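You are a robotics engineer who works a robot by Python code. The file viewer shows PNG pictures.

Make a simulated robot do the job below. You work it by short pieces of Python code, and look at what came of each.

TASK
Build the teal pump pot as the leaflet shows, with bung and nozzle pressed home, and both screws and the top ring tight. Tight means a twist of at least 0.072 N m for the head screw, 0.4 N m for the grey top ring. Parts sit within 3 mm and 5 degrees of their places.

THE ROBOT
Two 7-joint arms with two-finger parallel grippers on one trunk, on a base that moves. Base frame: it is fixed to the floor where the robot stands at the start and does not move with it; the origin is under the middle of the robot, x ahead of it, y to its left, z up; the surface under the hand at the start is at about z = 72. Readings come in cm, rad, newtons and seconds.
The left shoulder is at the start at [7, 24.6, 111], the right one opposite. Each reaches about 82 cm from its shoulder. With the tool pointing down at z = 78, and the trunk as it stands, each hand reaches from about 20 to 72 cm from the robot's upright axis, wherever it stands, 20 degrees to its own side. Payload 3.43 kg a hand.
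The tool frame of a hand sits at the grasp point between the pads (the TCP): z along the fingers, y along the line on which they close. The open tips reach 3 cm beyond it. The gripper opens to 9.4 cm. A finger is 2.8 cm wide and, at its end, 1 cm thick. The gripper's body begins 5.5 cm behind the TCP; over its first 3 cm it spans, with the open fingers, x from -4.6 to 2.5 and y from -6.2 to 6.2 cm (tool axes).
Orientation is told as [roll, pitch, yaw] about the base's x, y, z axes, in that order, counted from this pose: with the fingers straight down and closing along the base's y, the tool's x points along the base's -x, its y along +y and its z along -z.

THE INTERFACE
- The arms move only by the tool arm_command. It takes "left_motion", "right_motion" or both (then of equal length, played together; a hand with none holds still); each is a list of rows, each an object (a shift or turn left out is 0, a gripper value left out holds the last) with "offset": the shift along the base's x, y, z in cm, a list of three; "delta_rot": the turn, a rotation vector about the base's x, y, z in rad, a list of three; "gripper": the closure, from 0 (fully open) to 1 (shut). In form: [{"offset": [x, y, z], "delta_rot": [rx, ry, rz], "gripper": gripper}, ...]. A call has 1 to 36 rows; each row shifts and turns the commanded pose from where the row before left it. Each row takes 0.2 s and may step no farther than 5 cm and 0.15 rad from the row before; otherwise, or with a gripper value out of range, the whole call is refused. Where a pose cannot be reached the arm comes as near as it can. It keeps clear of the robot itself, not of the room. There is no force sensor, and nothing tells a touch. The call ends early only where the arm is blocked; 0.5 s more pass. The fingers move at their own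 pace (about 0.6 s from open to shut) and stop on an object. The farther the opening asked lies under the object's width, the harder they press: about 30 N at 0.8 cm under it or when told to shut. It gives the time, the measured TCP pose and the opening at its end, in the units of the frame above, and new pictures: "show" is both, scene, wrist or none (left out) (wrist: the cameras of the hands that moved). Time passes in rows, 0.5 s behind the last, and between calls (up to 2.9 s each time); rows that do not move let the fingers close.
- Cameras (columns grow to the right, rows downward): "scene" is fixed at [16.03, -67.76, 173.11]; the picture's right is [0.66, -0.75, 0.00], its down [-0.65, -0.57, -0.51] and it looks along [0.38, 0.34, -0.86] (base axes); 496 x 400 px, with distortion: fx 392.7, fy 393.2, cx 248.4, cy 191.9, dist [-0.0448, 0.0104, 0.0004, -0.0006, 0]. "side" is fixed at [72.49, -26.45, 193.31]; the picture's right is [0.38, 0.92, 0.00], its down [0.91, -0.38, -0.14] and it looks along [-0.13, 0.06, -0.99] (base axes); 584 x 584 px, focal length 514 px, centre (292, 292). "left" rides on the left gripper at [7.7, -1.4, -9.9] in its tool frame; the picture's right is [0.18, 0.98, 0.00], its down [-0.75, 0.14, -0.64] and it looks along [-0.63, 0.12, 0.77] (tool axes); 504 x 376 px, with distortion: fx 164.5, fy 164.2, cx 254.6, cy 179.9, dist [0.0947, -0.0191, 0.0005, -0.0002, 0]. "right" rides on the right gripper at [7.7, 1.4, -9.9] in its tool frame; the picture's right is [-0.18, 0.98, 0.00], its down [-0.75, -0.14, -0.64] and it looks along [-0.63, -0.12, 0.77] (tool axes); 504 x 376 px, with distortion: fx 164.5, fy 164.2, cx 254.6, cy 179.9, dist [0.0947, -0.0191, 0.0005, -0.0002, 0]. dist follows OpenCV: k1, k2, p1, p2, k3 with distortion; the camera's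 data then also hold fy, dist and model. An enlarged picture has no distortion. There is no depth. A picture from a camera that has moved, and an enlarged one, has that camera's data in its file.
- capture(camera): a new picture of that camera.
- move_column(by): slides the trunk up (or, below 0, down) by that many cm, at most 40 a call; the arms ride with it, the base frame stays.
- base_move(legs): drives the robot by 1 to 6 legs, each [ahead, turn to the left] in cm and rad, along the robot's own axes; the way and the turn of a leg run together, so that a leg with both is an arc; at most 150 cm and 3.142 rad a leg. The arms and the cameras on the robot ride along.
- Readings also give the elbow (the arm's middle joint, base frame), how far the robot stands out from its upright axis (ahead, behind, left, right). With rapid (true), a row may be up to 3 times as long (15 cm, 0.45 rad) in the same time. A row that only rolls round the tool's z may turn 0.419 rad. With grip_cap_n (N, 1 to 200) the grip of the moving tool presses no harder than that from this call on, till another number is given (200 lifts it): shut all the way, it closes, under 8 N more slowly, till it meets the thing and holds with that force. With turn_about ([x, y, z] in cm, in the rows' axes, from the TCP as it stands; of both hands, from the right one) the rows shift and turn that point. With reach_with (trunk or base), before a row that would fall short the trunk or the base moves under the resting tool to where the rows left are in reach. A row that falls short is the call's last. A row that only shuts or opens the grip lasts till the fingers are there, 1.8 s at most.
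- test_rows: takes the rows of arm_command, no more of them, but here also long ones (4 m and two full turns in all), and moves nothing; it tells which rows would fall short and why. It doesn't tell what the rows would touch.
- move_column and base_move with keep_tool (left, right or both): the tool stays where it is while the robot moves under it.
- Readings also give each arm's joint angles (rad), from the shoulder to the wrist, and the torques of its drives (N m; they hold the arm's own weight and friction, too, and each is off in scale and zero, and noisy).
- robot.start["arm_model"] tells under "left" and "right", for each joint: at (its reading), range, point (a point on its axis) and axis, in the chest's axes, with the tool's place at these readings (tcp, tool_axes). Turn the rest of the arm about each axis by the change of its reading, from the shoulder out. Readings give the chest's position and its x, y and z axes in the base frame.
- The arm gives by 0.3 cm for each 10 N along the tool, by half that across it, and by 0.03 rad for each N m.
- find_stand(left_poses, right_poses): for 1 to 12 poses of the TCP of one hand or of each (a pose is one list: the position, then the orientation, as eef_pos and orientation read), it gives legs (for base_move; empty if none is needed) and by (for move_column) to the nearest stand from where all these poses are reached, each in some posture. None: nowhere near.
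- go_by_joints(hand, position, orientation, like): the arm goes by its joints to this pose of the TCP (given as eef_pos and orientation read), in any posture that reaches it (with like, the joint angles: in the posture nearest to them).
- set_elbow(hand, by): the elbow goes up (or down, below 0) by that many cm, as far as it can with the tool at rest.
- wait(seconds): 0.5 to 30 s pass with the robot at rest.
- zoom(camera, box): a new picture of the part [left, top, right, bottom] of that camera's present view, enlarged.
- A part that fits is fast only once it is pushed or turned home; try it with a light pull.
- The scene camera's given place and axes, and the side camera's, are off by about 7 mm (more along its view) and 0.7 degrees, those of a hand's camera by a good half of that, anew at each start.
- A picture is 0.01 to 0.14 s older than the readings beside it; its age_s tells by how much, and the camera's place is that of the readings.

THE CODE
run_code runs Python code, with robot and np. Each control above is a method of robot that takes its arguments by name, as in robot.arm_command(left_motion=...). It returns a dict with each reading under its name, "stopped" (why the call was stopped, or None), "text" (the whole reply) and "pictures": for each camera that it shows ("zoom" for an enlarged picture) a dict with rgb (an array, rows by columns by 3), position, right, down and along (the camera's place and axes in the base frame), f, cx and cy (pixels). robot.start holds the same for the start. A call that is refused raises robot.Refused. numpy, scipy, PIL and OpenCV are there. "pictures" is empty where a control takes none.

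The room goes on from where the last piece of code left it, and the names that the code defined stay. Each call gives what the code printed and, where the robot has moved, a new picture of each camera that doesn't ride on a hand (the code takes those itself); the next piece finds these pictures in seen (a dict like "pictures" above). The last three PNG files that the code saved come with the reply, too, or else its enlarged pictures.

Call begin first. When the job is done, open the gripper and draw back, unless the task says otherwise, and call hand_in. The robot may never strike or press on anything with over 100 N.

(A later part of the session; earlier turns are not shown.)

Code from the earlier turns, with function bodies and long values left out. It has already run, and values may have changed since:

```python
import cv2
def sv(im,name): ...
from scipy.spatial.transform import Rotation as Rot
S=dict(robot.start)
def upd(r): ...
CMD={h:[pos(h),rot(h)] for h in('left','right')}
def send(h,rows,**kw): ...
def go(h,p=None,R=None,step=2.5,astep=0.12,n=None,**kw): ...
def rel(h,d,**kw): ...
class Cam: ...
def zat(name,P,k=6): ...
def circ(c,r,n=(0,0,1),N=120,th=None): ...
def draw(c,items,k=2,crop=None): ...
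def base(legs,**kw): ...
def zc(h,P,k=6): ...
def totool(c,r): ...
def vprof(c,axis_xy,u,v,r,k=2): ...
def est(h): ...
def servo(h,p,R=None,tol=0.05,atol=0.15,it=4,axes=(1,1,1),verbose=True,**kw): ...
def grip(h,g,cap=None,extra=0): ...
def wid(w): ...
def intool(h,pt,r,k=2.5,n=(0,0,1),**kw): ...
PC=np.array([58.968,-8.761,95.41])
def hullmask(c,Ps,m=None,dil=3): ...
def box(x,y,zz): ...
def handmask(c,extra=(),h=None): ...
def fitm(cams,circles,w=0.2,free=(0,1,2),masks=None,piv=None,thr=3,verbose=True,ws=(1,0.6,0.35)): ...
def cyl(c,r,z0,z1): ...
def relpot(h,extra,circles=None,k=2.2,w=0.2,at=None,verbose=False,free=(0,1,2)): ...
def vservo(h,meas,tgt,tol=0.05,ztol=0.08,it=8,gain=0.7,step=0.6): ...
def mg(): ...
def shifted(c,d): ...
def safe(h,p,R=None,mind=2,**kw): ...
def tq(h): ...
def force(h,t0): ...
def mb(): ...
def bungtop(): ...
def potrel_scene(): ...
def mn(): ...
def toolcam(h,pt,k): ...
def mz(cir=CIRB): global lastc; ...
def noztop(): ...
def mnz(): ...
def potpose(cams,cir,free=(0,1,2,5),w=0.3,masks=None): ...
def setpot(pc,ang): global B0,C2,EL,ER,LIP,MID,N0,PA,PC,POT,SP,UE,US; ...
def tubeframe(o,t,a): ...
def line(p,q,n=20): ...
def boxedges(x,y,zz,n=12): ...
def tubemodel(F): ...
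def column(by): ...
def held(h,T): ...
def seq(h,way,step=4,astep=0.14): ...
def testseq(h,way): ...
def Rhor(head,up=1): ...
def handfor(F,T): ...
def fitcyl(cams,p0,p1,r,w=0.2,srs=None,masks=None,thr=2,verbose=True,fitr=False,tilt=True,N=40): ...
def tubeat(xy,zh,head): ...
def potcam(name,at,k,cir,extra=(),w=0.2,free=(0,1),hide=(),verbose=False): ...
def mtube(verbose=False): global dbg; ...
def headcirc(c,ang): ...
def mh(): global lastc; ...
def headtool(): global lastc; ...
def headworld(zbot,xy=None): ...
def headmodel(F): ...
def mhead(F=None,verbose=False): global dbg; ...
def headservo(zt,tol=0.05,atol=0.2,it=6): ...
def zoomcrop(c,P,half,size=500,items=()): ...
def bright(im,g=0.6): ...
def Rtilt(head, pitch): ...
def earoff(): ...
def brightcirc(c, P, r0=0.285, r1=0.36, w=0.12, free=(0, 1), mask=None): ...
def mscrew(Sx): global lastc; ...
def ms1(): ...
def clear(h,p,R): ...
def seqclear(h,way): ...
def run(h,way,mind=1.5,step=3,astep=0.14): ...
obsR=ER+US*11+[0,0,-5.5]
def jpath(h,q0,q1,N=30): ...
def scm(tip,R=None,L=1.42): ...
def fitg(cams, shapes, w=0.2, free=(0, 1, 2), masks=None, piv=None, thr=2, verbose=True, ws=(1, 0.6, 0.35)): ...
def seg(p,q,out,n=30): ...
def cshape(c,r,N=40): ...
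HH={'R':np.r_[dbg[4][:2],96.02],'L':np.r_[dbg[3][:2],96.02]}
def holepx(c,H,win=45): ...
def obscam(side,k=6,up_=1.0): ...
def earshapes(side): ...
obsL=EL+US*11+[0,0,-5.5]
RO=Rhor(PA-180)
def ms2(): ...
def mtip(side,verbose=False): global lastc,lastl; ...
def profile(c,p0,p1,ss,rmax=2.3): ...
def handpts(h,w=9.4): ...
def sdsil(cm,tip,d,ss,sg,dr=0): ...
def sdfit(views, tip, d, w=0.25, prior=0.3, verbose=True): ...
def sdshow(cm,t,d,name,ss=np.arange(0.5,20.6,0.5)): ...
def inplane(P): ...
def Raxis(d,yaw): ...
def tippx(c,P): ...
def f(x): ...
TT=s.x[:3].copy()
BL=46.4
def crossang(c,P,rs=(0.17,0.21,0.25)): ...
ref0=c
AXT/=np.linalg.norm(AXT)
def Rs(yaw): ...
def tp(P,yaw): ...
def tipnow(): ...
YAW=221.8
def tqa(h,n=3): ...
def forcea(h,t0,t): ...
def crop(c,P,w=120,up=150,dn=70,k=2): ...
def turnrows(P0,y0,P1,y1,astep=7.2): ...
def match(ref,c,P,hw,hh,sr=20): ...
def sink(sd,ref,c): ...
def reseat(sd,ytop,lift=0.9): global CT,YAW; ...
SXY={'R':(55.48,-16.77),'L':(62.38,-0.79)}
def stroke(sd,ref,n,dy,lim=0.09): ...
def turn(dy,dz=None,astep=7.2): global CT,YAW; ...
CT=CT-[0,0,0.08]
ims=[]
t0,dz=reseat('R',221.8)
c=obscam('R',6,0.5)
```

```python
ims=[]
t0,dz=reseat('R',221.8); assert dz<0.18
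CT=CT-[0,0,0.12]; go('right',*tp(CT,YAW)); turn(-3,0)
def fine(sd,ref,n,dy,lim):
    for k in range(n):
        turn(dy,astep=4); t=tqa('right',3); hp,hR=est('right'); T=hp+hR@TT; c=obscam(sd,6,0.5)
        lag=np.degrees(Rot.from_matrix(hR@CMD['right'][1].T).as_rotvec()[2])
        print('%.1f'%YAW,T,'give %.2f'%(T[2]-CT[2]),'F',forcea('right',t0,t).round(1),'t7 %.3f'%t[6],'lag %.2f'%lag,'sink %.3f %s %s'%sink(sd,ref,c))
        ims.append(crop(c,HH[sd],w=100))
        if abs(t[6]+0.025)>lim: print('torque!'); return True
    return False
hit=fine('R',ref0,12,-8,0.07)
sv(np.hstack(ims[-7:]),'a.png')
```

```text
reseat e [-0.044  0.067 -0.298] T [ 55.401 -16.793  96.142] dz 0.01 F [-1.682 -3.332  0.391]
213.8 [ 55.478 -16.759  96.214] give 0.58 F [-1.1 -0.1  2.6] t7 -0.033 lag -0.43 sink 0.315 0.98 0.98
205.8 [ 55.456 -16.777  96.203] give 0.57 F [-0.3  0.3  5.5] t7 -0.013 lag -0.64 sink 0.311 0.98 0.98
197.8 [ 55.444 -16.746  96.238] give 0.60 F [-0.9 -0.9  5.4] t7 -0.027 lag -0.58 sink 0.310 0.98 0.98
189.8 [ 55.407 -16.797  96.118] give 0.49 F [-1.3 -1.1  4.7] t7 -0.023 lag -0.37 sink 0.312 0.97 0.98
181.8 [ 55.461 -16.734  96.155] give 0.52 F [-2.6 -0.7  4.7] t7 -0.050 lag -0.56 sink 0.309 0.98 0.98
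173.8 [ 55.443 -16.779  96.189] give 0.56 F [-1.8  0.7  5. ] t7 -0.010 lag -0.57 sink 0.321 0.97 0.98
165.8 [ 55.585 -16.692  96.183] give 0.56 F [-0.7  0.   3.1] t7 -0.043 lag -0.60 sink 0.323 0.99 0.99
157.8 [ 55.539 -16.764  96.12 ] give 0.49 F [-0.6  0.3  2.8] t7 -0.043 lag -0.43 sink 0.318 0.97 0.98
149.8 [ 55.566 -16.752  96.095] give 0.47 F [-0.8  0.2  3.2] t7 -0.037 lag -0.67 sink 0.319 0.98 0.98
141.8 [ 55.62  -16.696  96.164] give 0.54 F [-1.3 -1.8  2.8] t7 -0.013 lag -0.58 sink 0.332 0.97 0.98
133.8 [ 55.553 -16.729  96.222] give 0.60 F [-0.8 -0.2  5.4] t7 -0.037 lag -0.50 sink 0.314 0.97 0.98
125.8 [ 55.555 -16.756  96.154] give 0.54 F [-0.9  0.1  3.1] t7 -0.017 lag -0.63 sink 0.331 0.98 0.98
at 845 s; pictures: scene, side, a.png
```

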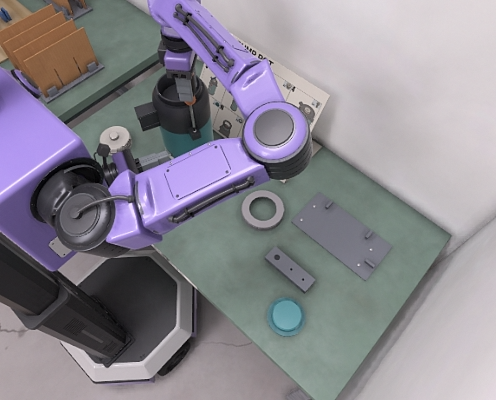

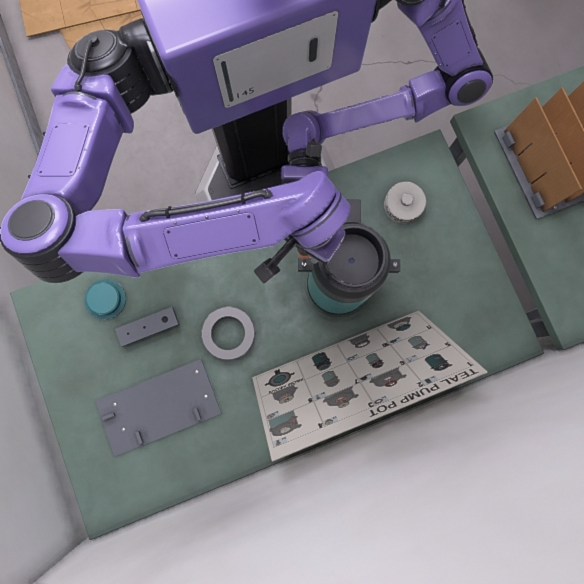

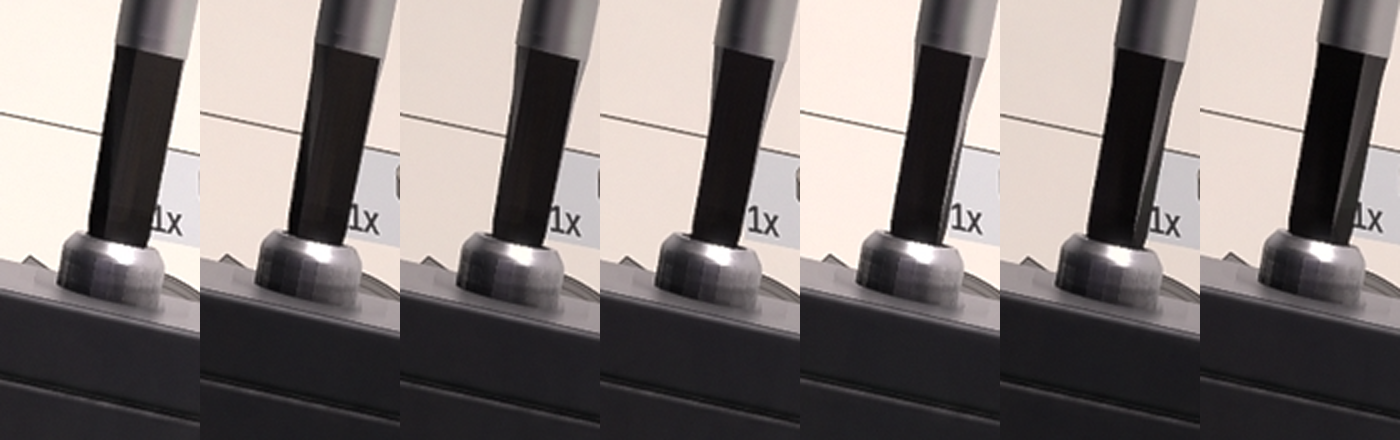

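```python
ims=[]
hit=fine('R',ref0,12,-8,0.07)
sv(np.hstack(ims[-7:]),'a.png')
```

```text
117.8 [ 55.608 -16.696  96.201] give 0.58 F [-1.6 -0.7  2.8] t7 -0.017 lag -0.36 sink 0.306 0.93 0.98
109.8 [ 55.593 -16.752  96.176] give 0.56 F [-1.9 -2.2  3.3] t7 -0.033 lag -0.65 sink 0.328 0.98 0.97
101.8 [ 55.601 -16.759  96.176] give 0.56 F [-1.  -4.3  3.3] t7 -0.037 lag -0.67 sink 0.332 0.97 0.97
93.8 [ 55.567 -16.767  96.168] give 0.56 F [-1.1 -2.7  3.2] t7 -0.013 lag -0.66 sink 0.330 0.98 0.97
85.8 [ 55.551 -16.738  96.217] give 0.61 F [-1.4 -2.6  5.8] t7 -0.030 lag -0.42 sink 0.325 0.97 0.97
77.8 [ 55.577 -16.842  96.168] give 0.56 F [-1.3 -0.3  2.7] t7 -0.033 lag -0.58 sink 0.315 0.96 0.98
69.8 [ 55.561 -16.841  96.115] give 0.51 F [-0.2 -2.4  3.4] t7 -0.037 lag -0.64 sink 0.306 0.94 0.97
61.8 [ 55.602 -16.888  96.107] give 0.50 F [-0.6 -1.6  0.4] t7 -0.037 lag -0.79 sink 0.308 0.95 0.97
53.8 [ 55.571 -16.844  96.103] give 0.50 F [-1.3 -2.7  2.7] t7 -0.030 lag -0.80 sink 0.321 0.96 0.97
45.8 [ 55.537 -16.848  96.159] give 0.56 F [-2.  -2.1  2.6] t7 -0.020 lag -0.81 sink 0.305 0.92 0.97
37.8 [ 55.535 -16.833  96.088] give 0.49 F [-0.2 -1.9  3.3] t7 -0.030 lag -0.70 sink 0.309 0.94 0.97
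29.8 [ 55.538 -16.871  96.133] give 0.54 F [-0.6 -1.7  3.1] t7 -0.017 lag -0.79 sink 0.323 0.95 0.97
at 874 s; pictures: scene, side, a.png
```

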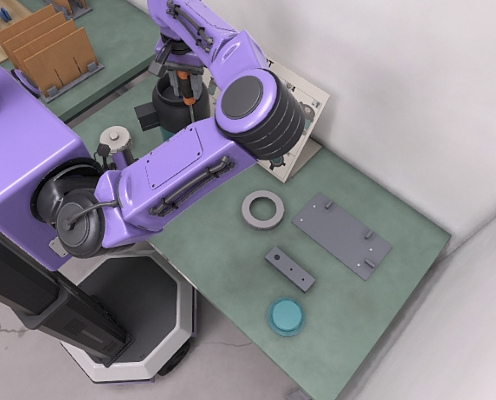

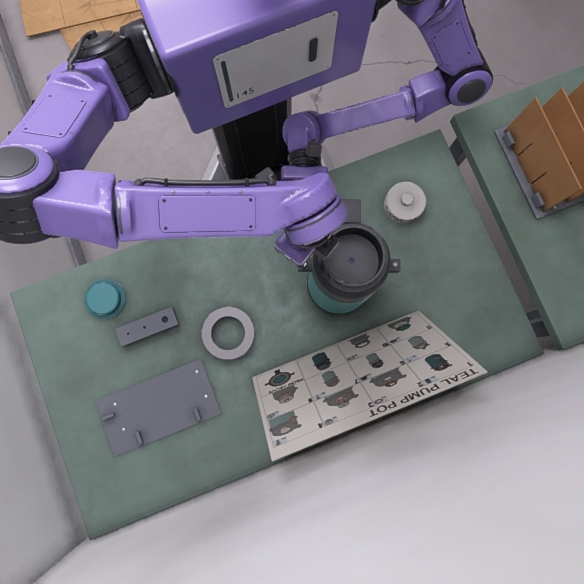

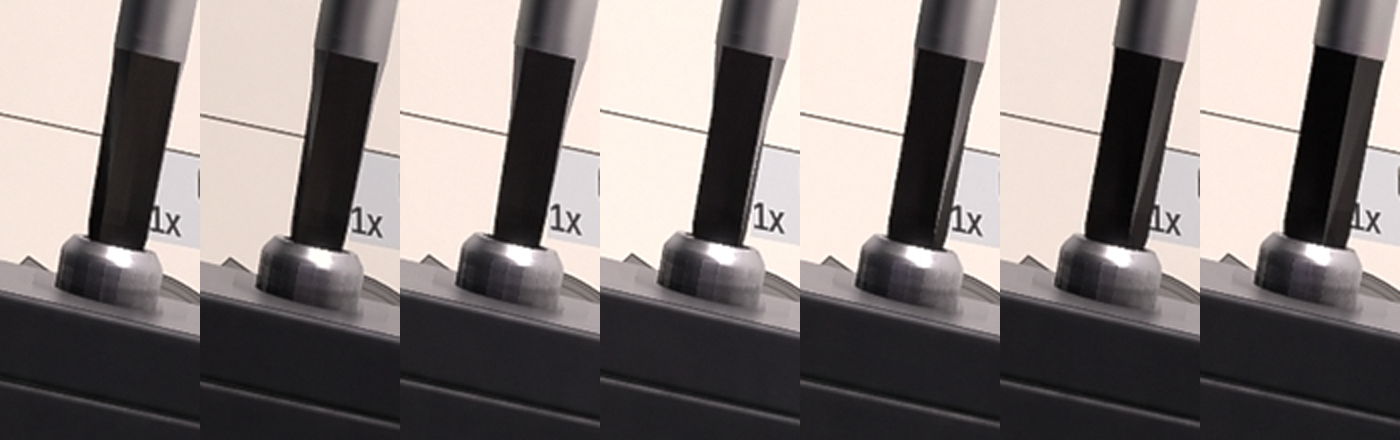

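```python
c=obscam('R',8,0.3); 
c6=obscam('R',6,0.5)
sv(np.hstack([crop(c6,HH['R'],w=100,up=70,dn=40,k=6),crop(ref0,HH['R'],w=100,up=70,dn=40,k=6)]),'a.png')
T=tipnow()
c2=zat('right',HH['R']+[0,0,0.4],6); sv(crop(c2,HH['R']+[0,0,0.4],w=100,up=50,dn=50,k=8),'b.png')
c3=zat('side',HH['R']+[0,0,0.4],10); sv(crop(c3,HH['R']+[0,0,0.4],w=140,up=70,dn=70,k=6),'c.png')
print(S['text'] if 'text' in S else S.keys())
```

```text
time_s: 874.2
left_eef_pos: [45.56, -12.41, 89.84]
left_orientation: [-0.125, 1.568, 2.608]
left_grip_width: 0.01
left_joint angles: [0.469, 0.571, 1.328, 2.086, 2.346, -1.59, -0.963]
left_joint torques: [3.97, -2.23, 2.68, 6.79, -1.08, -0.3, 0.01]
left_elbow: [32.84, 27.96, 96.98]
right_eef_pos: [55.43, -16.8, 112.28]
right_orientation: [0.007, -0.004, 0.506]
right_grip_width: 3.34
right_joint angles: [2.253, 0.55, 1.189, 1.965, -0.538, -1.639, 1.236]
right_joint torques: [10.84, -0.2, 6.54, -3.57, 0.3, 0.32, -0.06]
right_elbow: [42.68, -47.59, 136.12]
trunk travel left (down, up): [-78.5, 5.5]
robot x, y, heading: [14.85, -10.33, -0.001]
stands out: [46.3, 27.2, 44.5, 44.4]
chest position: [14.64, -10.11, 120.52]
chest axes: [[1.0, 0.0002, 0.0001], [-0.0002, 1.0, 0.0001], [-0.0001, -0.0001, 1.0]]
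at 874 s; pictures: a.png, b.png, c.png
```

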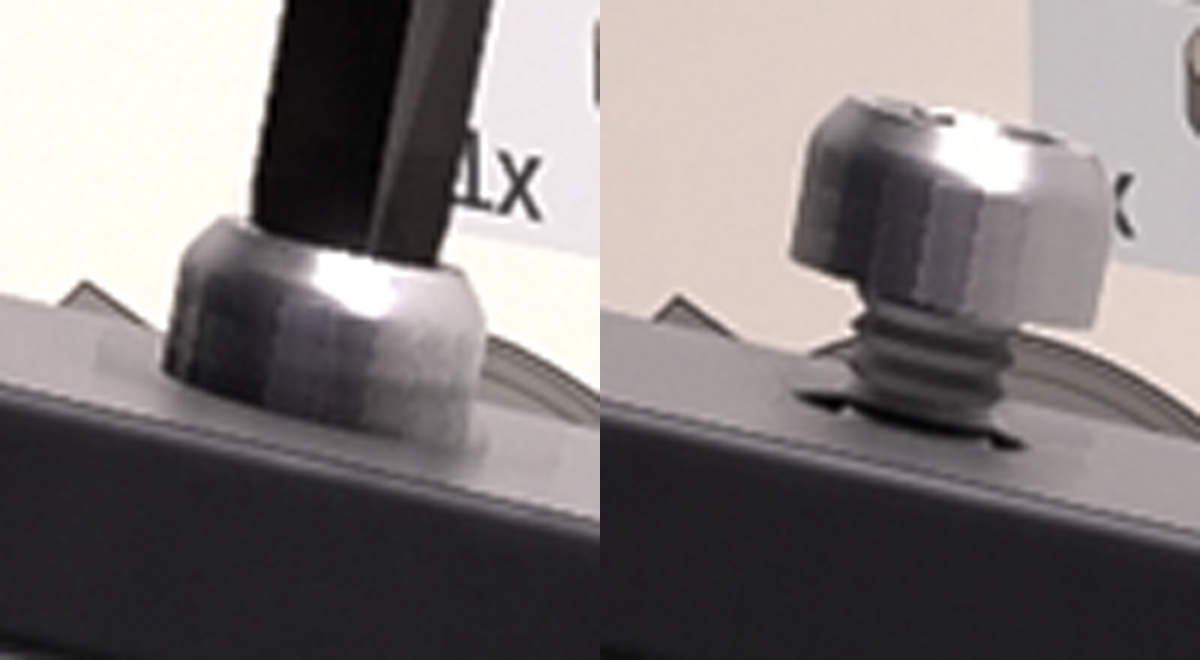

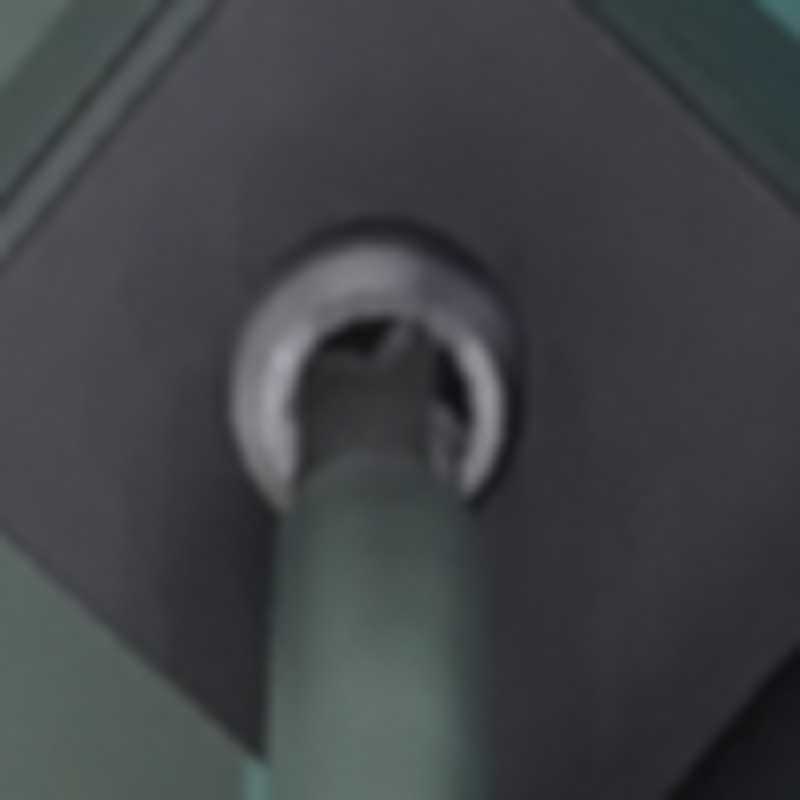

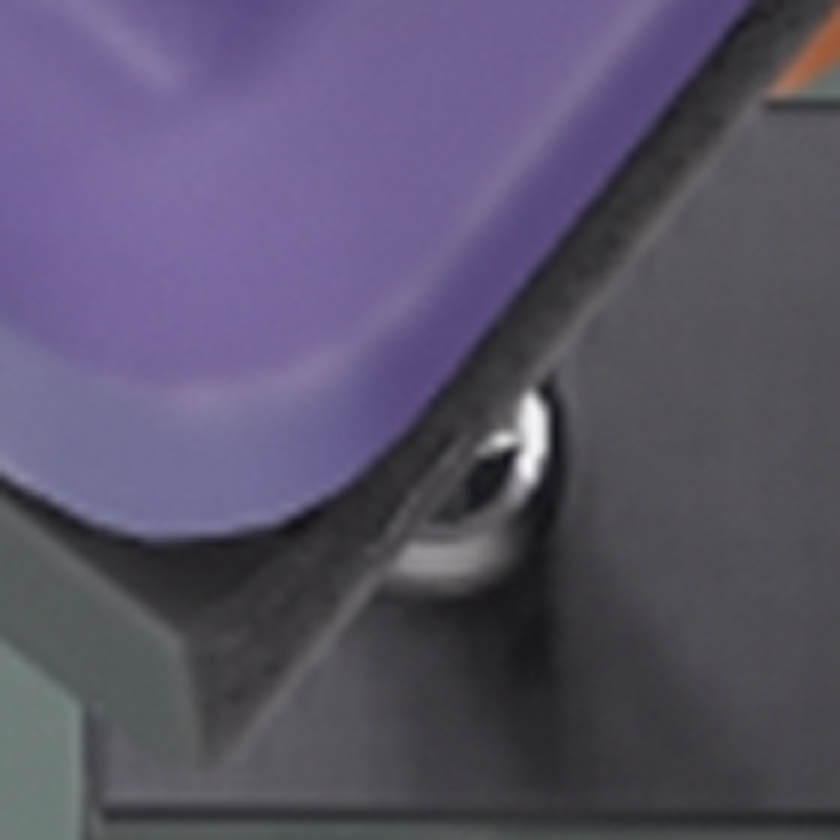

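```python
def tm(a,b,box,sr=8):
    x0,y0,x1,y1=box; T=a[y0:y1,x0:x1].astype(np.float32).mean(2); I=b[y0-sr:y1+sr,x0-sr:x1+sr].astype(np.float32).mean(2)
    M=cv2.matchTemplate(I,T,cv2.TM_CCOEFF_NORMED); j,i=np.unravel_index(M.argmax(),M.shape)
    sub=lambda a,b,c_:0.5*(a-c_)/(a-2*b+c_)
    return np.array([i-sr+(sub(*M[j,i-1:i+2]) if 0<i<2*sr else 0),j-sr+(sub(*M[j-1:j+2,i]) if 0<j<2*sr else 0)])
for i,im in enumerate(ims):
    h=tm(ims[0],im,(52,222,84,256)); e=tm(ims[0],im,(10,285,60,420)); e2=tm(ims[0],im,(120,320,190,430))
    n=np.array([-0.19,0.98])
    print(i,h,e,e2,'rel %.2f'%((h-(e+e2)/2)@n))
sv(np.hstack([cv2.resize(im[200:330,30:180],None,fx=2,fy=2,interpolation=cv2.INTER_CUBIC) for im in ims[:4]]),'a.png')
sv(np.vstack([np.hstack([cv2.resize(im[200:330,30:180],None,fx=2,fy=2,interpolation=cv2.INTER_CUBIC) for im in ims[4*j:4*j+4]]) for j in range(3)]),'a.png')
```

```text
0 [-0.085  0.011] [-0.006 -0.012] [ 0.003 -0.016] rel 0.04
1 [ 0.174 -1.67 ] [ 0.393 -2.102] [ 0.273 -2.061] rel 0.43
2 [ 0.275 -2.64 ] [ 0.233 -3.103] [ 4.173 -2.085] rel 0.32
3 [ 2.615 -4.863] [ 3.521 -3.98 ] [ 3.006 -4.081] rel -0.69
4 [ 1.803 -1.714] [-0.098 -1.969] [ 1.946 -0.978] rel -0.40
5 [0.177 0.934] [-1.303  0.109] [0.258 0.921] rel 0.28
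6 [1.097 2.158] [1.783 1.88 ] [4.895 2.973] rel 0.16
7 [ 0.667 -1.018] [-1.7  -1.95] [-5.694 -2.131] rel 0.17
8 [ 2.659 -2.1  ] [ 1.485 -3.085] [ 3.242 -2.171] rel 0.46
9 [0.157 0.962] [-0.49   0.006] [2.497 0.819] rel 0.70
10 [0.108 0.155] [-0.269 -0.161] [-0.568 -0.151] rel 0.20
11 [-0.762 -1.383] [-0.624 -2.293] [ 3.077 -1.155] rel 0.71
at 874 s; pictures: a.png
```

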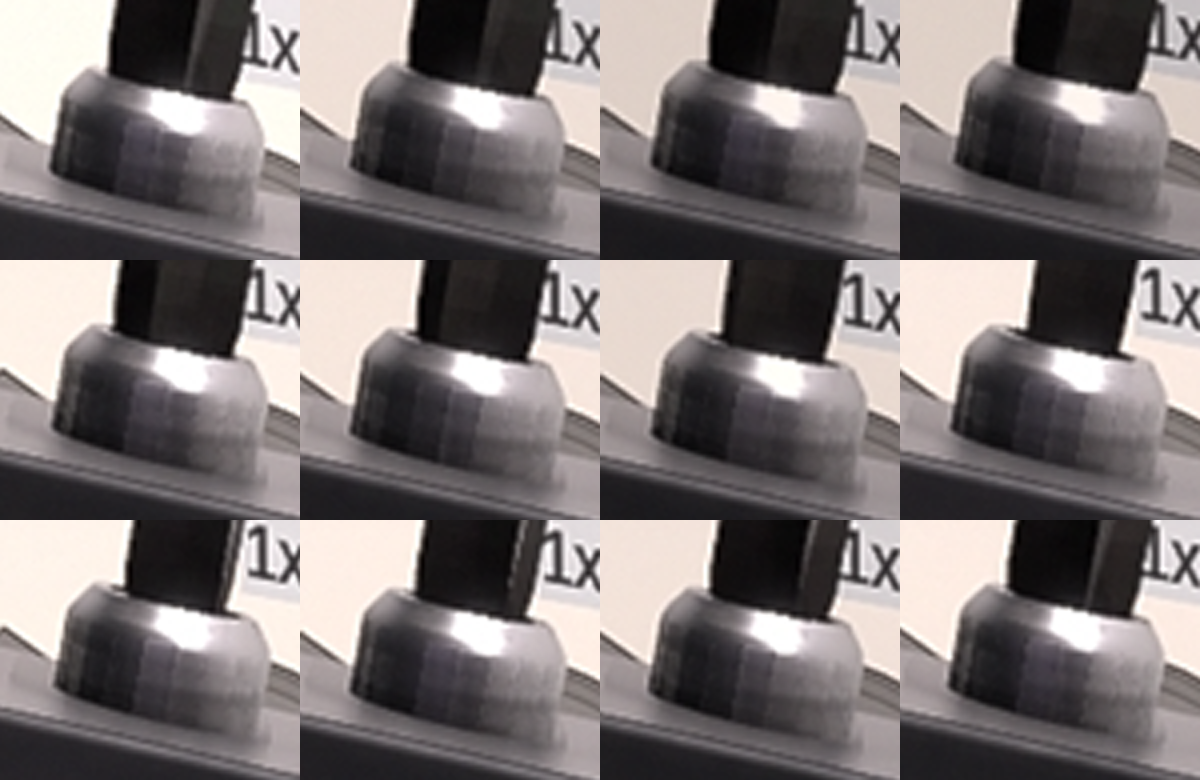

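```python
YAWlast=YAW; CTlast=CT.copy()
go('right',*tp(CT+[0,0,1.5],YAW),step=0.5); CT=CT+[0,0,1.5]
ZS=96.45
go('right',*tp(CT+[-0.9,-2.0,0.5],YAW),step=0.8); CT=CT+[-0.9,-2.0,0.5]
def readcross(sd,cam,zs=ZS):
    P=np.array([*SXY[sd],zs]); c=zat(cam,P,10 if cam=='side' else 6); p,PP=brightcirc(c,P); a,m=crossang(c,p,rs=(0.15,0.18,0.21)); a=(a+45)%90
    pts=np.array([p+0.5*np.array([np.cos(np.radians(a)+k*np.pi/2),np.sin(np.radians(a)+k*np.pi/2),0]) for k in range(4)])
    im=draw(c,[pts],k=2); u=(c.proj(p[None])[0]*2).astype(int); w=100 if cam=='side' else 60
    print(sd,cam,p,'cross %.1f (%.0f)'%(a,m)); return a,p,cv2.resize(im[u[1]-w:u[1]+w,u[0]-w:u[0]+w],(500,500),interpolation=cv2.INTER_CUBIC)
a,p,im1=readcross('R','right'); a2,p2,im2=readcross('R','side')
print('blade heading',(YAWlast+BL)%90)
sv(np.hstack([im1,im2]),'a.png')
```

```text
R right [ 55.478 -16.743  96.45 ] cross 69.5 (1)
R side [ 55.499 -16.75   96.45 ] cross 80.4 (26)
blade heading 76.20000000000002
at 876 s; pictures: scene, side, a.png
```

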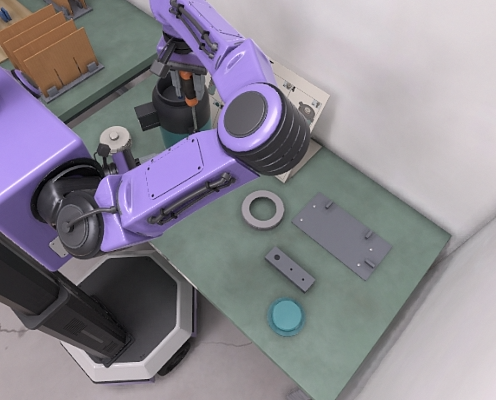

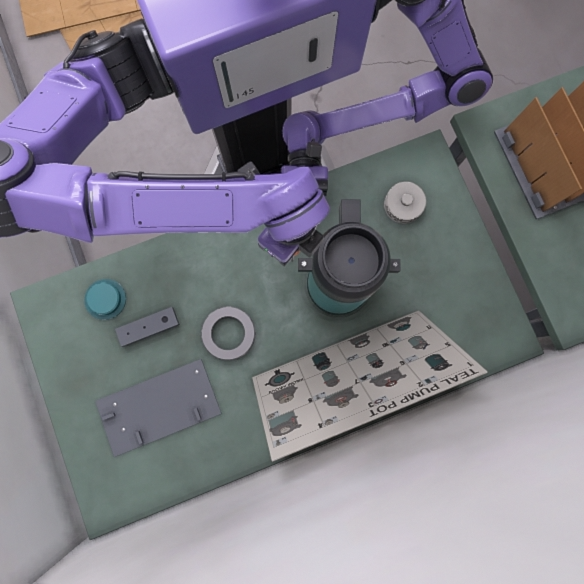

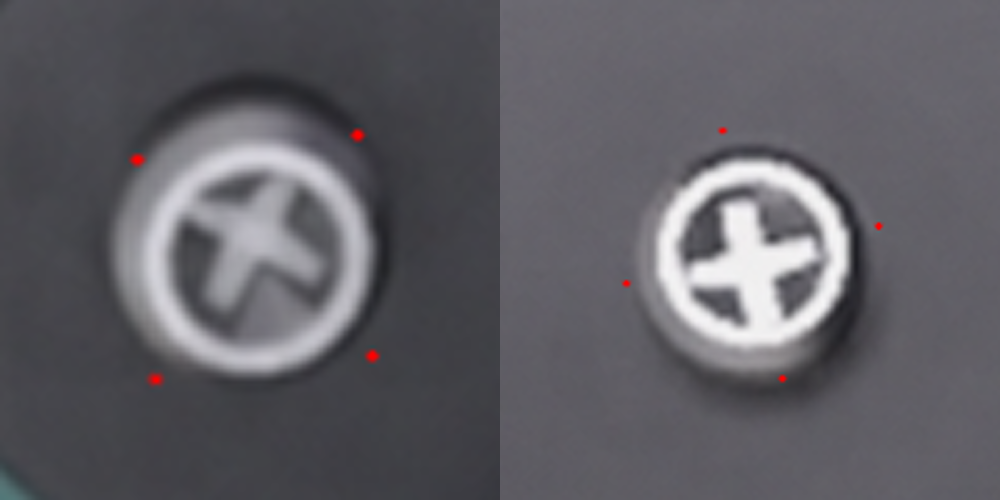

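```python
print('free offset',tipnow()-CT)
def seat(sd,yaw,ztip,push,verbose=True):
    global YAW,CT
    # from above: ztip = expected seated tip height
    send('right',turnrows(CT,YAW,CT,yaw,8.4)) if abs(yaw-YAW)>0.01 else None; YAW=yaw
    tg=np.array([SXY[sd][0],SXY[sd][1],ztip+0.55]); go('right',*tp(tg+[0,0,0.4],YAW),step=0.8); go('right',*tp(tg,YAW),step=0.4)
    for k in range(5):
        e=tg-tipnow()
        if np.linalg.norm(e[:2])<0.08 and abs(e[2])<0.12: break
        rel('right',e*[0.6,0.6,0.6])
    tb=tqa('right',3); ct=CMD['right'][0]+CMD['right'][1]@TT; off=tipnow()-ct; print('e',e,'off',off)
    CT=ct.copy()
    for k in range(14):
        CT=CT-[0,0,0.25 if k<2 else 0.15]; go('right',*tp(CT,YAW)); t=tqa('right',2); F=forcea('right',tb,t); T=tipnow()
        if verbose: print('  ',T,'give %.2f'%(T[2]-CT[2]-off[2]),F.round(1),'t7 %.3f'%t[6])
        if F[2]>push or T[2]-CT[2]-off[2]>push*0.03+0.35: break
    return tb,T
t0,T=seat('R',(80.4-BL)+90,96.15,13)
sv(crop(obscam('R',6,0.5),HH['R'],w=140,up=150,dn=40,k=4),'a.png')
```

```text
free offset [-0.075 -0.016  0.452]
e [0.076 0.026 0.078] off [-0.076 -0.028  0.296]
   [ 55.469 -16.893  96.49 ] give 0.11 [ 0.1  0.2 -0.2] t7 -0.030
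   [ 55.451 -16.875  96.269] give 0.14 [0.4 0.3 1.3] t7 -0.030
   [ 55.523 -16.722  96.221] give 0.24 [0.8 0.4 1.2] t7 -0.025
   [ 55.523 -16.72   96.22 ] give 0.39 [ 0.2 -0.2  3.7] t7 -0.030
   [ 55.516 -16.733  96.219] give 0.54 [ 0.2 -0.5  8.1] t7 -0.030
   [ 55.481 -16.72   96.112] give 0.58 [ 0.2 -1.  12.5] t7 -0.025
   [ 55.575 -16.789  96.086] give 0.70 [ 0.6 -1.3 14.6] t7 -0.010
at 896 s; pictures: scene, side, a.png
```

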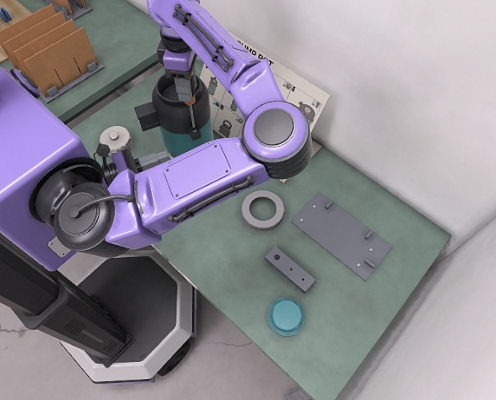

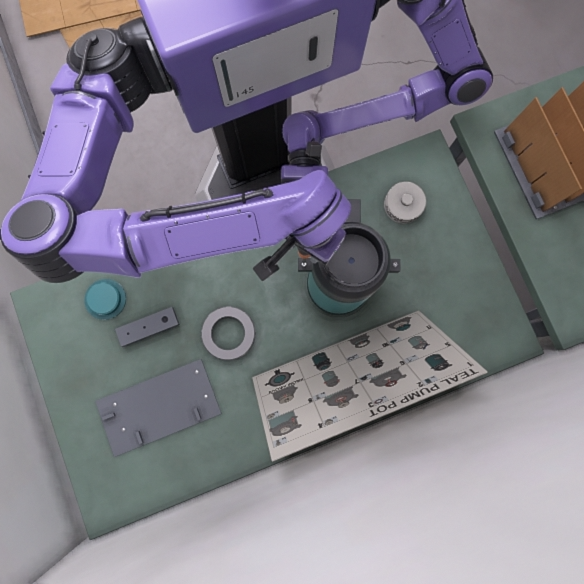

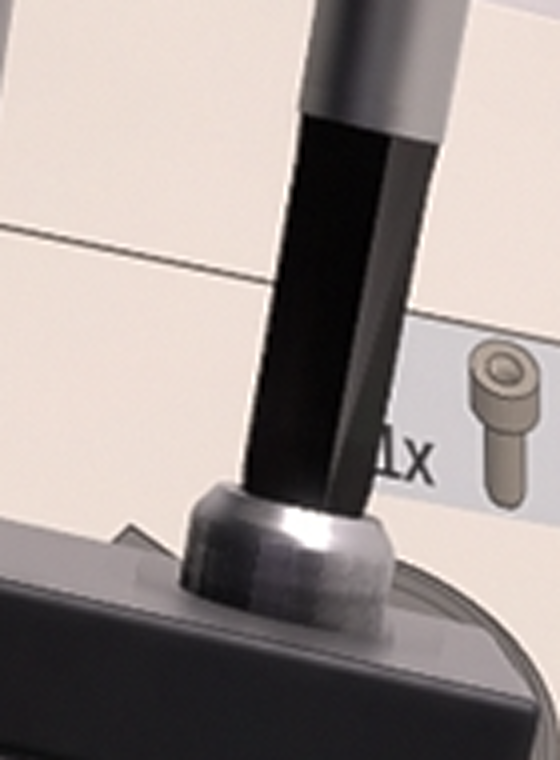

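```python
def fine2(sd,ref,n,dy,lim):
    for k in range(n):
        turn(dy,0,astep=4); ta=tq('right')[6]; tl=[upd(robot.wait(seconds=0.5))['right_joint torques'] for i in range(3)]; t=np.mean(tl,0)
        hp,hR=est('right'); T=hp+hR@TT; c=obscam(sd,6,0.5)
        lag=np.degrees(Rot.from_matrix(hR@CMD['right'][1].T).as_rotvec()[2])
        print('%.1f'%YAW,T,'F',forcea('right',t0,t).round(1),'t7',ta,[a[6] for a in tl],'lag %.2f'%lag)
        ims.append(crop(c,HH[sd],w=100))
        if abs(t[6]+0.025)>lim: print('torque!'); return True
    return False
ims=[]
hit=fine2('R',ref0,10,-3,0.12)
sv(np.hstack(ims[-7:]),'a.png')
```

```text
121.0 [ 55.568 -16.763  96.085] F [ 0.6  1.1 11.7] t7 0.06 [0.0, -0.03, 0.0] lag -0.52
118.0 [ 55.62  -16.638  96.176] F [-0.2  0.3 14.1] t7 0.01 [0.0, 0.01, -0.03] lag -0.69
115.0 [ 55.553 -16.662  96.038] F [ 0.5  0.9 14.1] t7 0.09 [-0.02, 0.0, 0.0] lag -0.66
112.0 [ 55.592 -16.706  96.138] F [ 0.5  1.1 14.2] t7 0.06 [0.02, 0.01, -0.07] lag -0.79
109.0 [ 55.676 -16.747  96.067] F [ 0.4  0.5 16. ] t7 0.07 [-0.02, 0.01, -0.01] lag -0.62
106.0 [ 55.565 -16.737  96.118] F [ 0.   0.6 16.7] t7 0.06 [-0.01, 0.0, -0.03] lag -0.53
103.0 [ 55.613 -16.661  96.147] F [ 0.6 -0.1 16.3] t7 0.07 [0.03, 0.01, 0.01] lag -0.69
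100.0 [ 55.581 -16.688  96.116] F [ 1.  -0.2 16.5] t7 0.03 [0.03, -0.01, 0.0] lag -0.56
97.0 [ 55.618 -16.764  96.13 ] F [ 1.8 -2.  16.7] t7 0.1 [0.05, 0.02, -0.01] lag -0.75
94.0 [ 55.577 -16.772  96.119] F [ 1.6 -1.7 16.8] t7 0.1 [0.0, 0.01, 0.0] lag -0.29
at 918 s; pictures: scene, side, a.png
```

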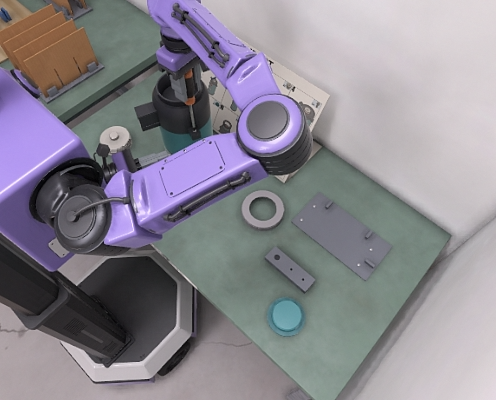

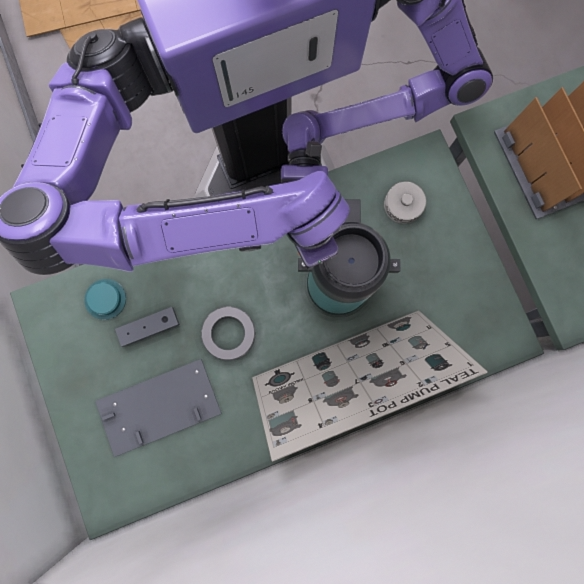

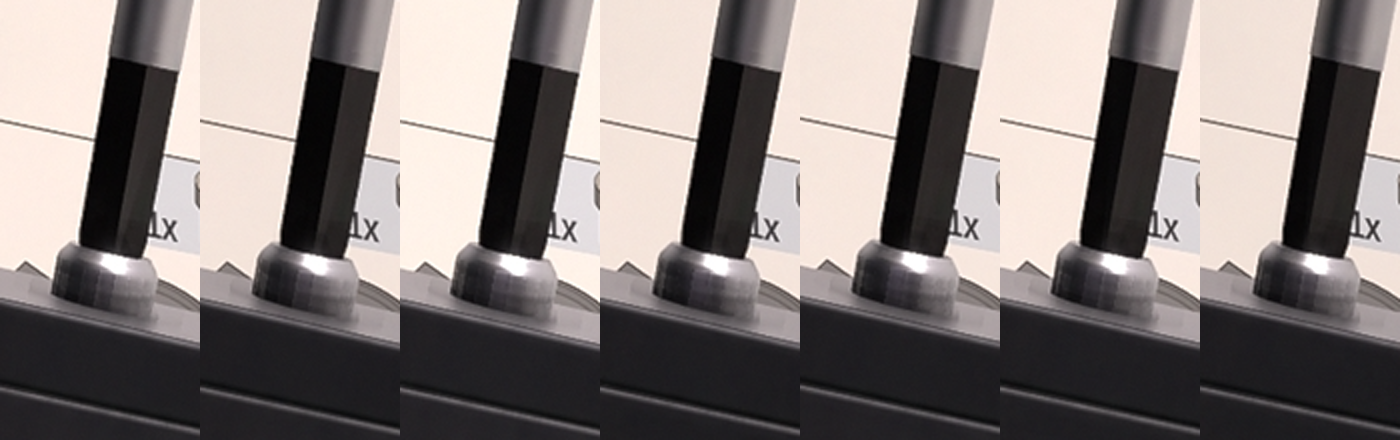

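```python
def unseat(side=(-0.9,-2.0)):
    global CT
    go('right',*tp(CT+[0,0,1.8],YAW),step=0.4); CT=CT+[0,0,1.8]
    if side is not None:
        d=np.array([side[0],side[1],0.3]); go('right',*tp(CT+d,YAW),step=0.8); CT=CT+d
unseat((-1.5,-3.5))
a,p,im1=readcross('R','right'); a2,p2,im2=readcross('R','side')
print('blade heading',(YAW+BL)%90)
sv(np.hstack([im1,im2]),'a.png')
# free-air baseline of the first reading
bl=[]
for k in range(6):
    turn(-3,0,astep=4); bl.append(tq('right')[6])
print(bl)
```

```text
R right [ 55.442 -16.788  96.45 ] cross 11.9 (5)
R side [ 55.486 -16.748  96.45 ] cross 56.5 (26)
blade heading 50.400000000000006
[np.float64(0.0), np.float64(0.02), np.float64(0.0), np.float64(0.0), np.float64(-0.02), np.float64(-0.03)]
at 925 s; pictures: scene, side, a.png
```

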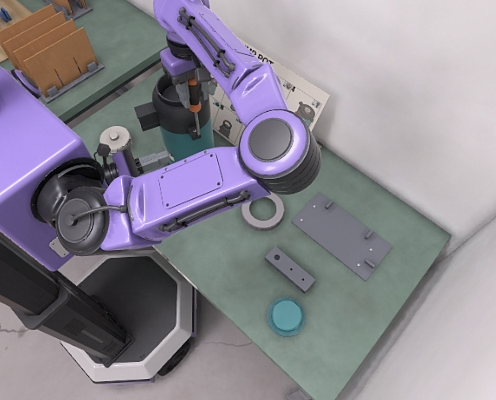

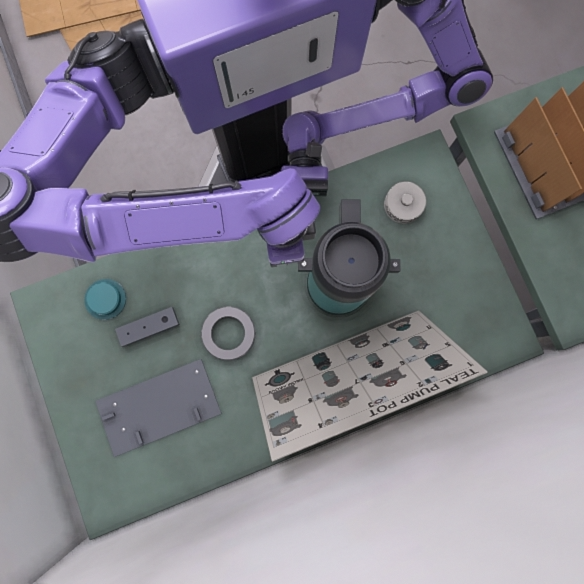

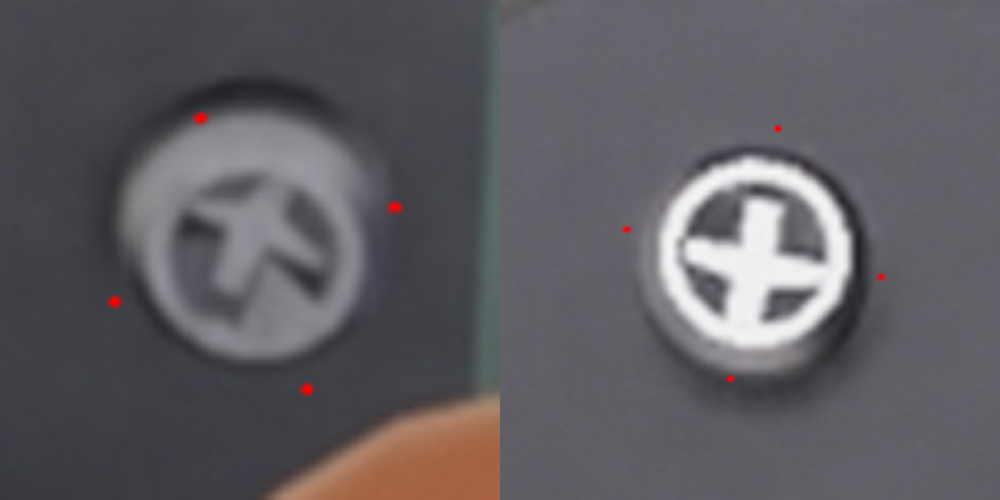

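```python
t0,T=seat('R',(56.5-BL)+90,96.15,13,verbose=False); print(T)
def fine3(sd,n,dy,lim,lim2=0.12):
    out=[]
    for k in range(n):
        turn(dy,0,astep=8.4); ta=tq('right')[6]; tl=[upd(robot.wait(seconds=0.5))['right_joint torques'] for i in range(2)]; t=np.mean(tl,0)
        hp,hR=est('right'); T=hp+hR@TT
        lag=np.degrees(Rot.from_matrix(hR@CMD['right'][1].T).as_rotvec()[2])
        print('%.1f'%YAW,T,'F',forcea('right',t0,t).round(1),'t7',ta,[a[6] for a in tl],'lag %.2f'%lag)
        out.append(ta)
        if (len(out)>1 and np.mean(out[-2:])>lim) or ta>lim+0.05 or t[6]>lim2: print('torque!'); return True
    return False
hit=fine3('R',7,-5,0.135)
sv(crop(obscam('R',6,0.5),HH['R'],w=140,up=150,dn=40,k=4),'a.png')
```

```text
e [-0.033  0.023 -0.084] off [ 0.052 -0.152  0.357]
[ 55.528 -16.717  96.1  ]
95.1 [ 55.534 -16.675  96.098] F [ 2.4 -2.5 16.3] t7 0.05 [0.04, 0.0] lag -0.39
90.1 [ 55.567 -16.668  96.111] F [ 0.5 -3.1 16.9] t7 0.12 [0.09, 0.04] lag -0.58
85.1 [ 55.654 -16.753  96.096] F [ 1.8 -3.6 16.6] t7 0.09 [0.07, 0.0] lag -0.26
80.1 [ 55.684 -16.754  96.192] F [ 2.3 -2.5 16.5] t7 0.11 [0.07, 0.0] lag -0.62
75.1 [ 55.661 -16.753  96.144] F [ 0.2 -4.4 17.3] t7 0.13 [0.03, 0.04] lag -0.40
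70.1 [ 55.661 -16.764  96.118] F [ 2.  -2.8 17. ] t7 0.11 [0.03, 0.0] lag -0.40
65.1 [ 55.628 -16.744  96.119] F [ 1.9 -2.9 16.7] t7 0.16 [0.05, 0.05] lag -0.59
at 956 s; pictures: scene, side, a.png
```

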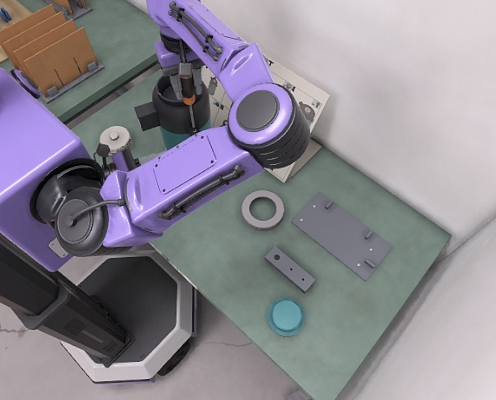

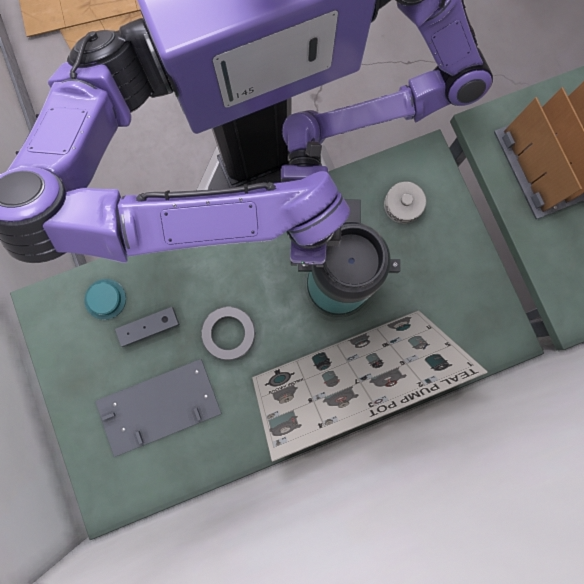

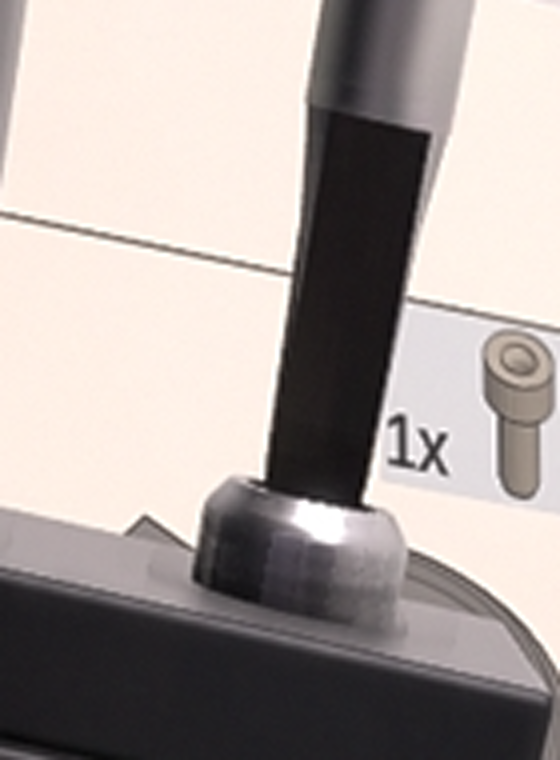

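```python
unseat((-1.5,-3.5))
a2,p2,im2=readcross('R','side')
print('blade heading',(YAW+BL)%90)
hp,hR=est('right')
c=zat('right',hp+hR@[0,0,12],5); sdshow(c,hp+hR@TT,-hR@AXT,'b.png')
sv(im2,'a.png')
c=obscam('R',6,0.5); sv(draw(c,[circ(HH['R'],0.45,N=24)]),'c.png')
```

```text
R side [ 55.323 -16.728  96.45 ] cross 27.1 (27)
blade heading 21.5
at 959 s; pictures: scene, side, b.png, a.png, c.png
```

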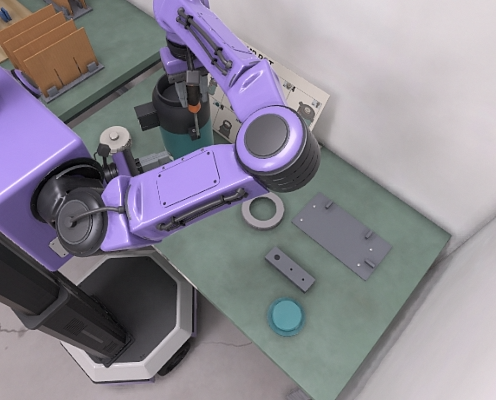

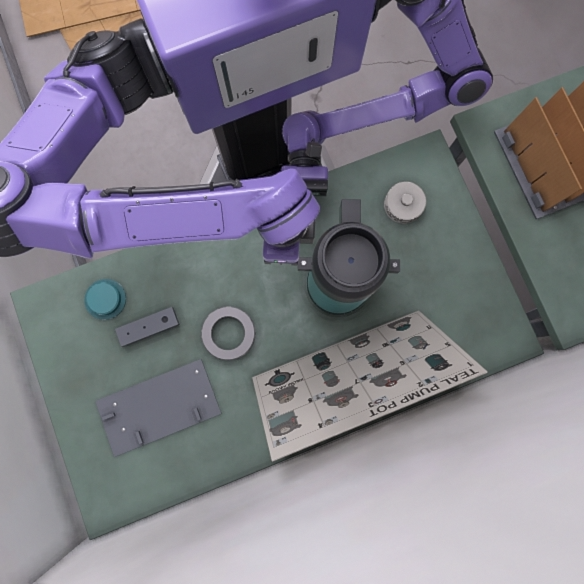

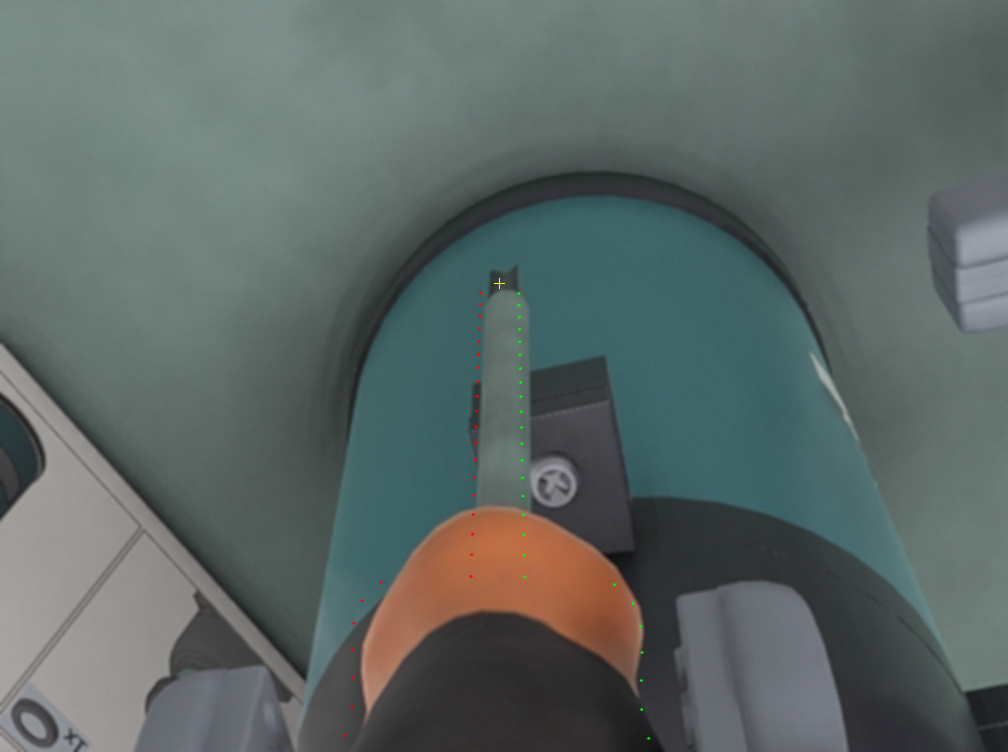

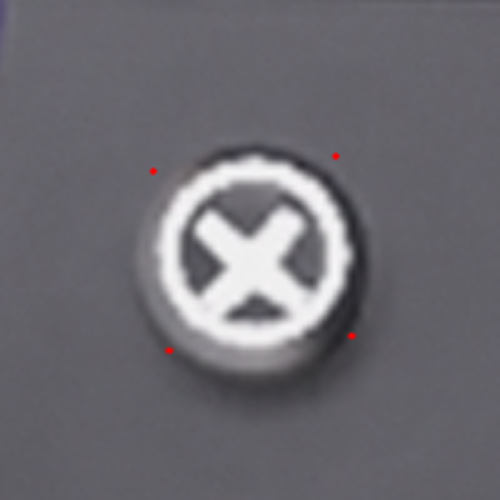

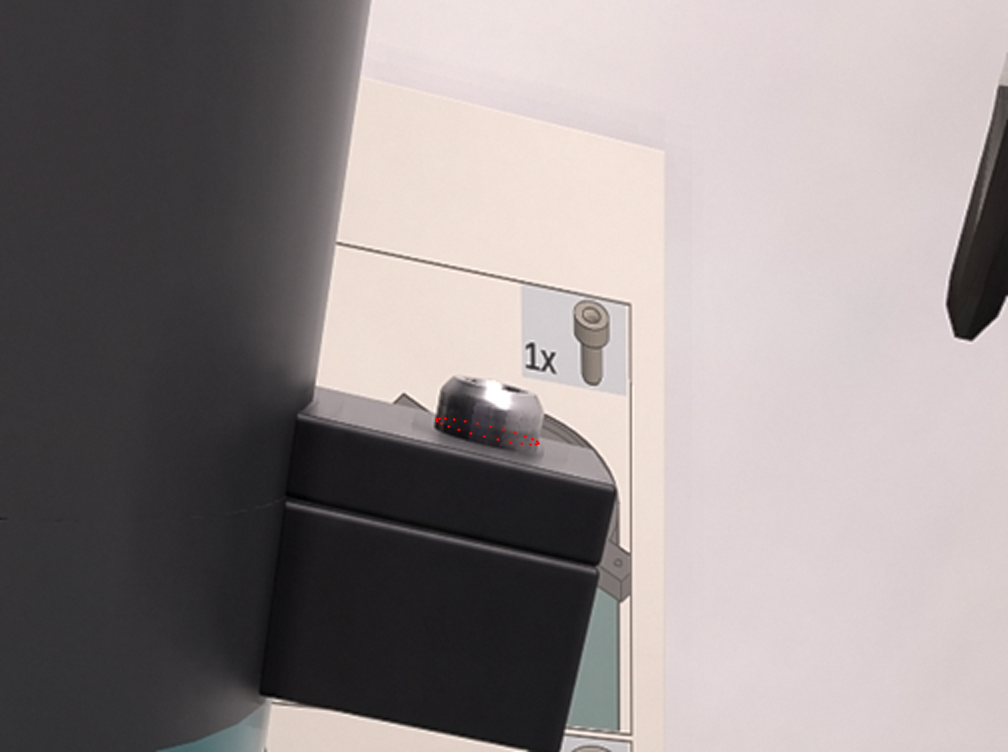

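```python
XR=p2.copy()
aL,pL,im=readcross('L','side',96.77); sv(im,'a.png')
SXY['R']=(XR[0]-0.01,XR[1]-0.01); SXY['L']=(pL[0]+0.01,pL[1]+0.015)
print('pot centre',(XR+pL)/2,'ear dir',np.degrees(np.arctan2(*(pL-XR)[[1,0]])))
run('left',[(obsR+US*5-[0,0,1.5],RO),(obsL+US*5-[0,0,1.5],RO),(obsL,RO)])
refL=obscam('L',6,0.5); sv(draw(refL,[circ(HH['L'],0.45,N=24),circ(pL,0.36,N=24)]),'b.png')
YT=(aL-BL)%90+180; print(YT)
def polar(a,r,z): a=np.radians(a); return np.array([PC[0]+r*np.cos(a),PC[1]+r*np.sin(a),z])
way=[tp(polar(246,12.5,101.8),YAW)]+[tp(polar(a,11,101.8),y) for a,y in((215,100),(185,130),(155,160),(125,190),(95,YT))]+[tp([pL[0],pL[1],101.8],YT),tp([pL[0],pL[1],98.2],YT)]
print(seqclear('right',way),testseq('right',way))
way2=[tp(pL+[0,0,1.4],y) for y in np.linspace(YT,YT-270,7)]
print(testseq('right',way+way2))
```

```text
L side [62.417 -0.843 96.77 ] cross 84.4 (11)
pot centre [58.87  -8.785 96.61 ] ear dir 65.9324726306456
{'pot': 2.8, 'leaf': 21.9, 'table': 11.4, 'wall': 35.6} every row is in reach
217.9874325419463
{'pot': 0.7, 'leaf': 20.8, 'table': 25.0, 'wall': 18.2} every row is in reach
every row is in reach
at 962 s; pictures: scene, side, a.png, b.png
```

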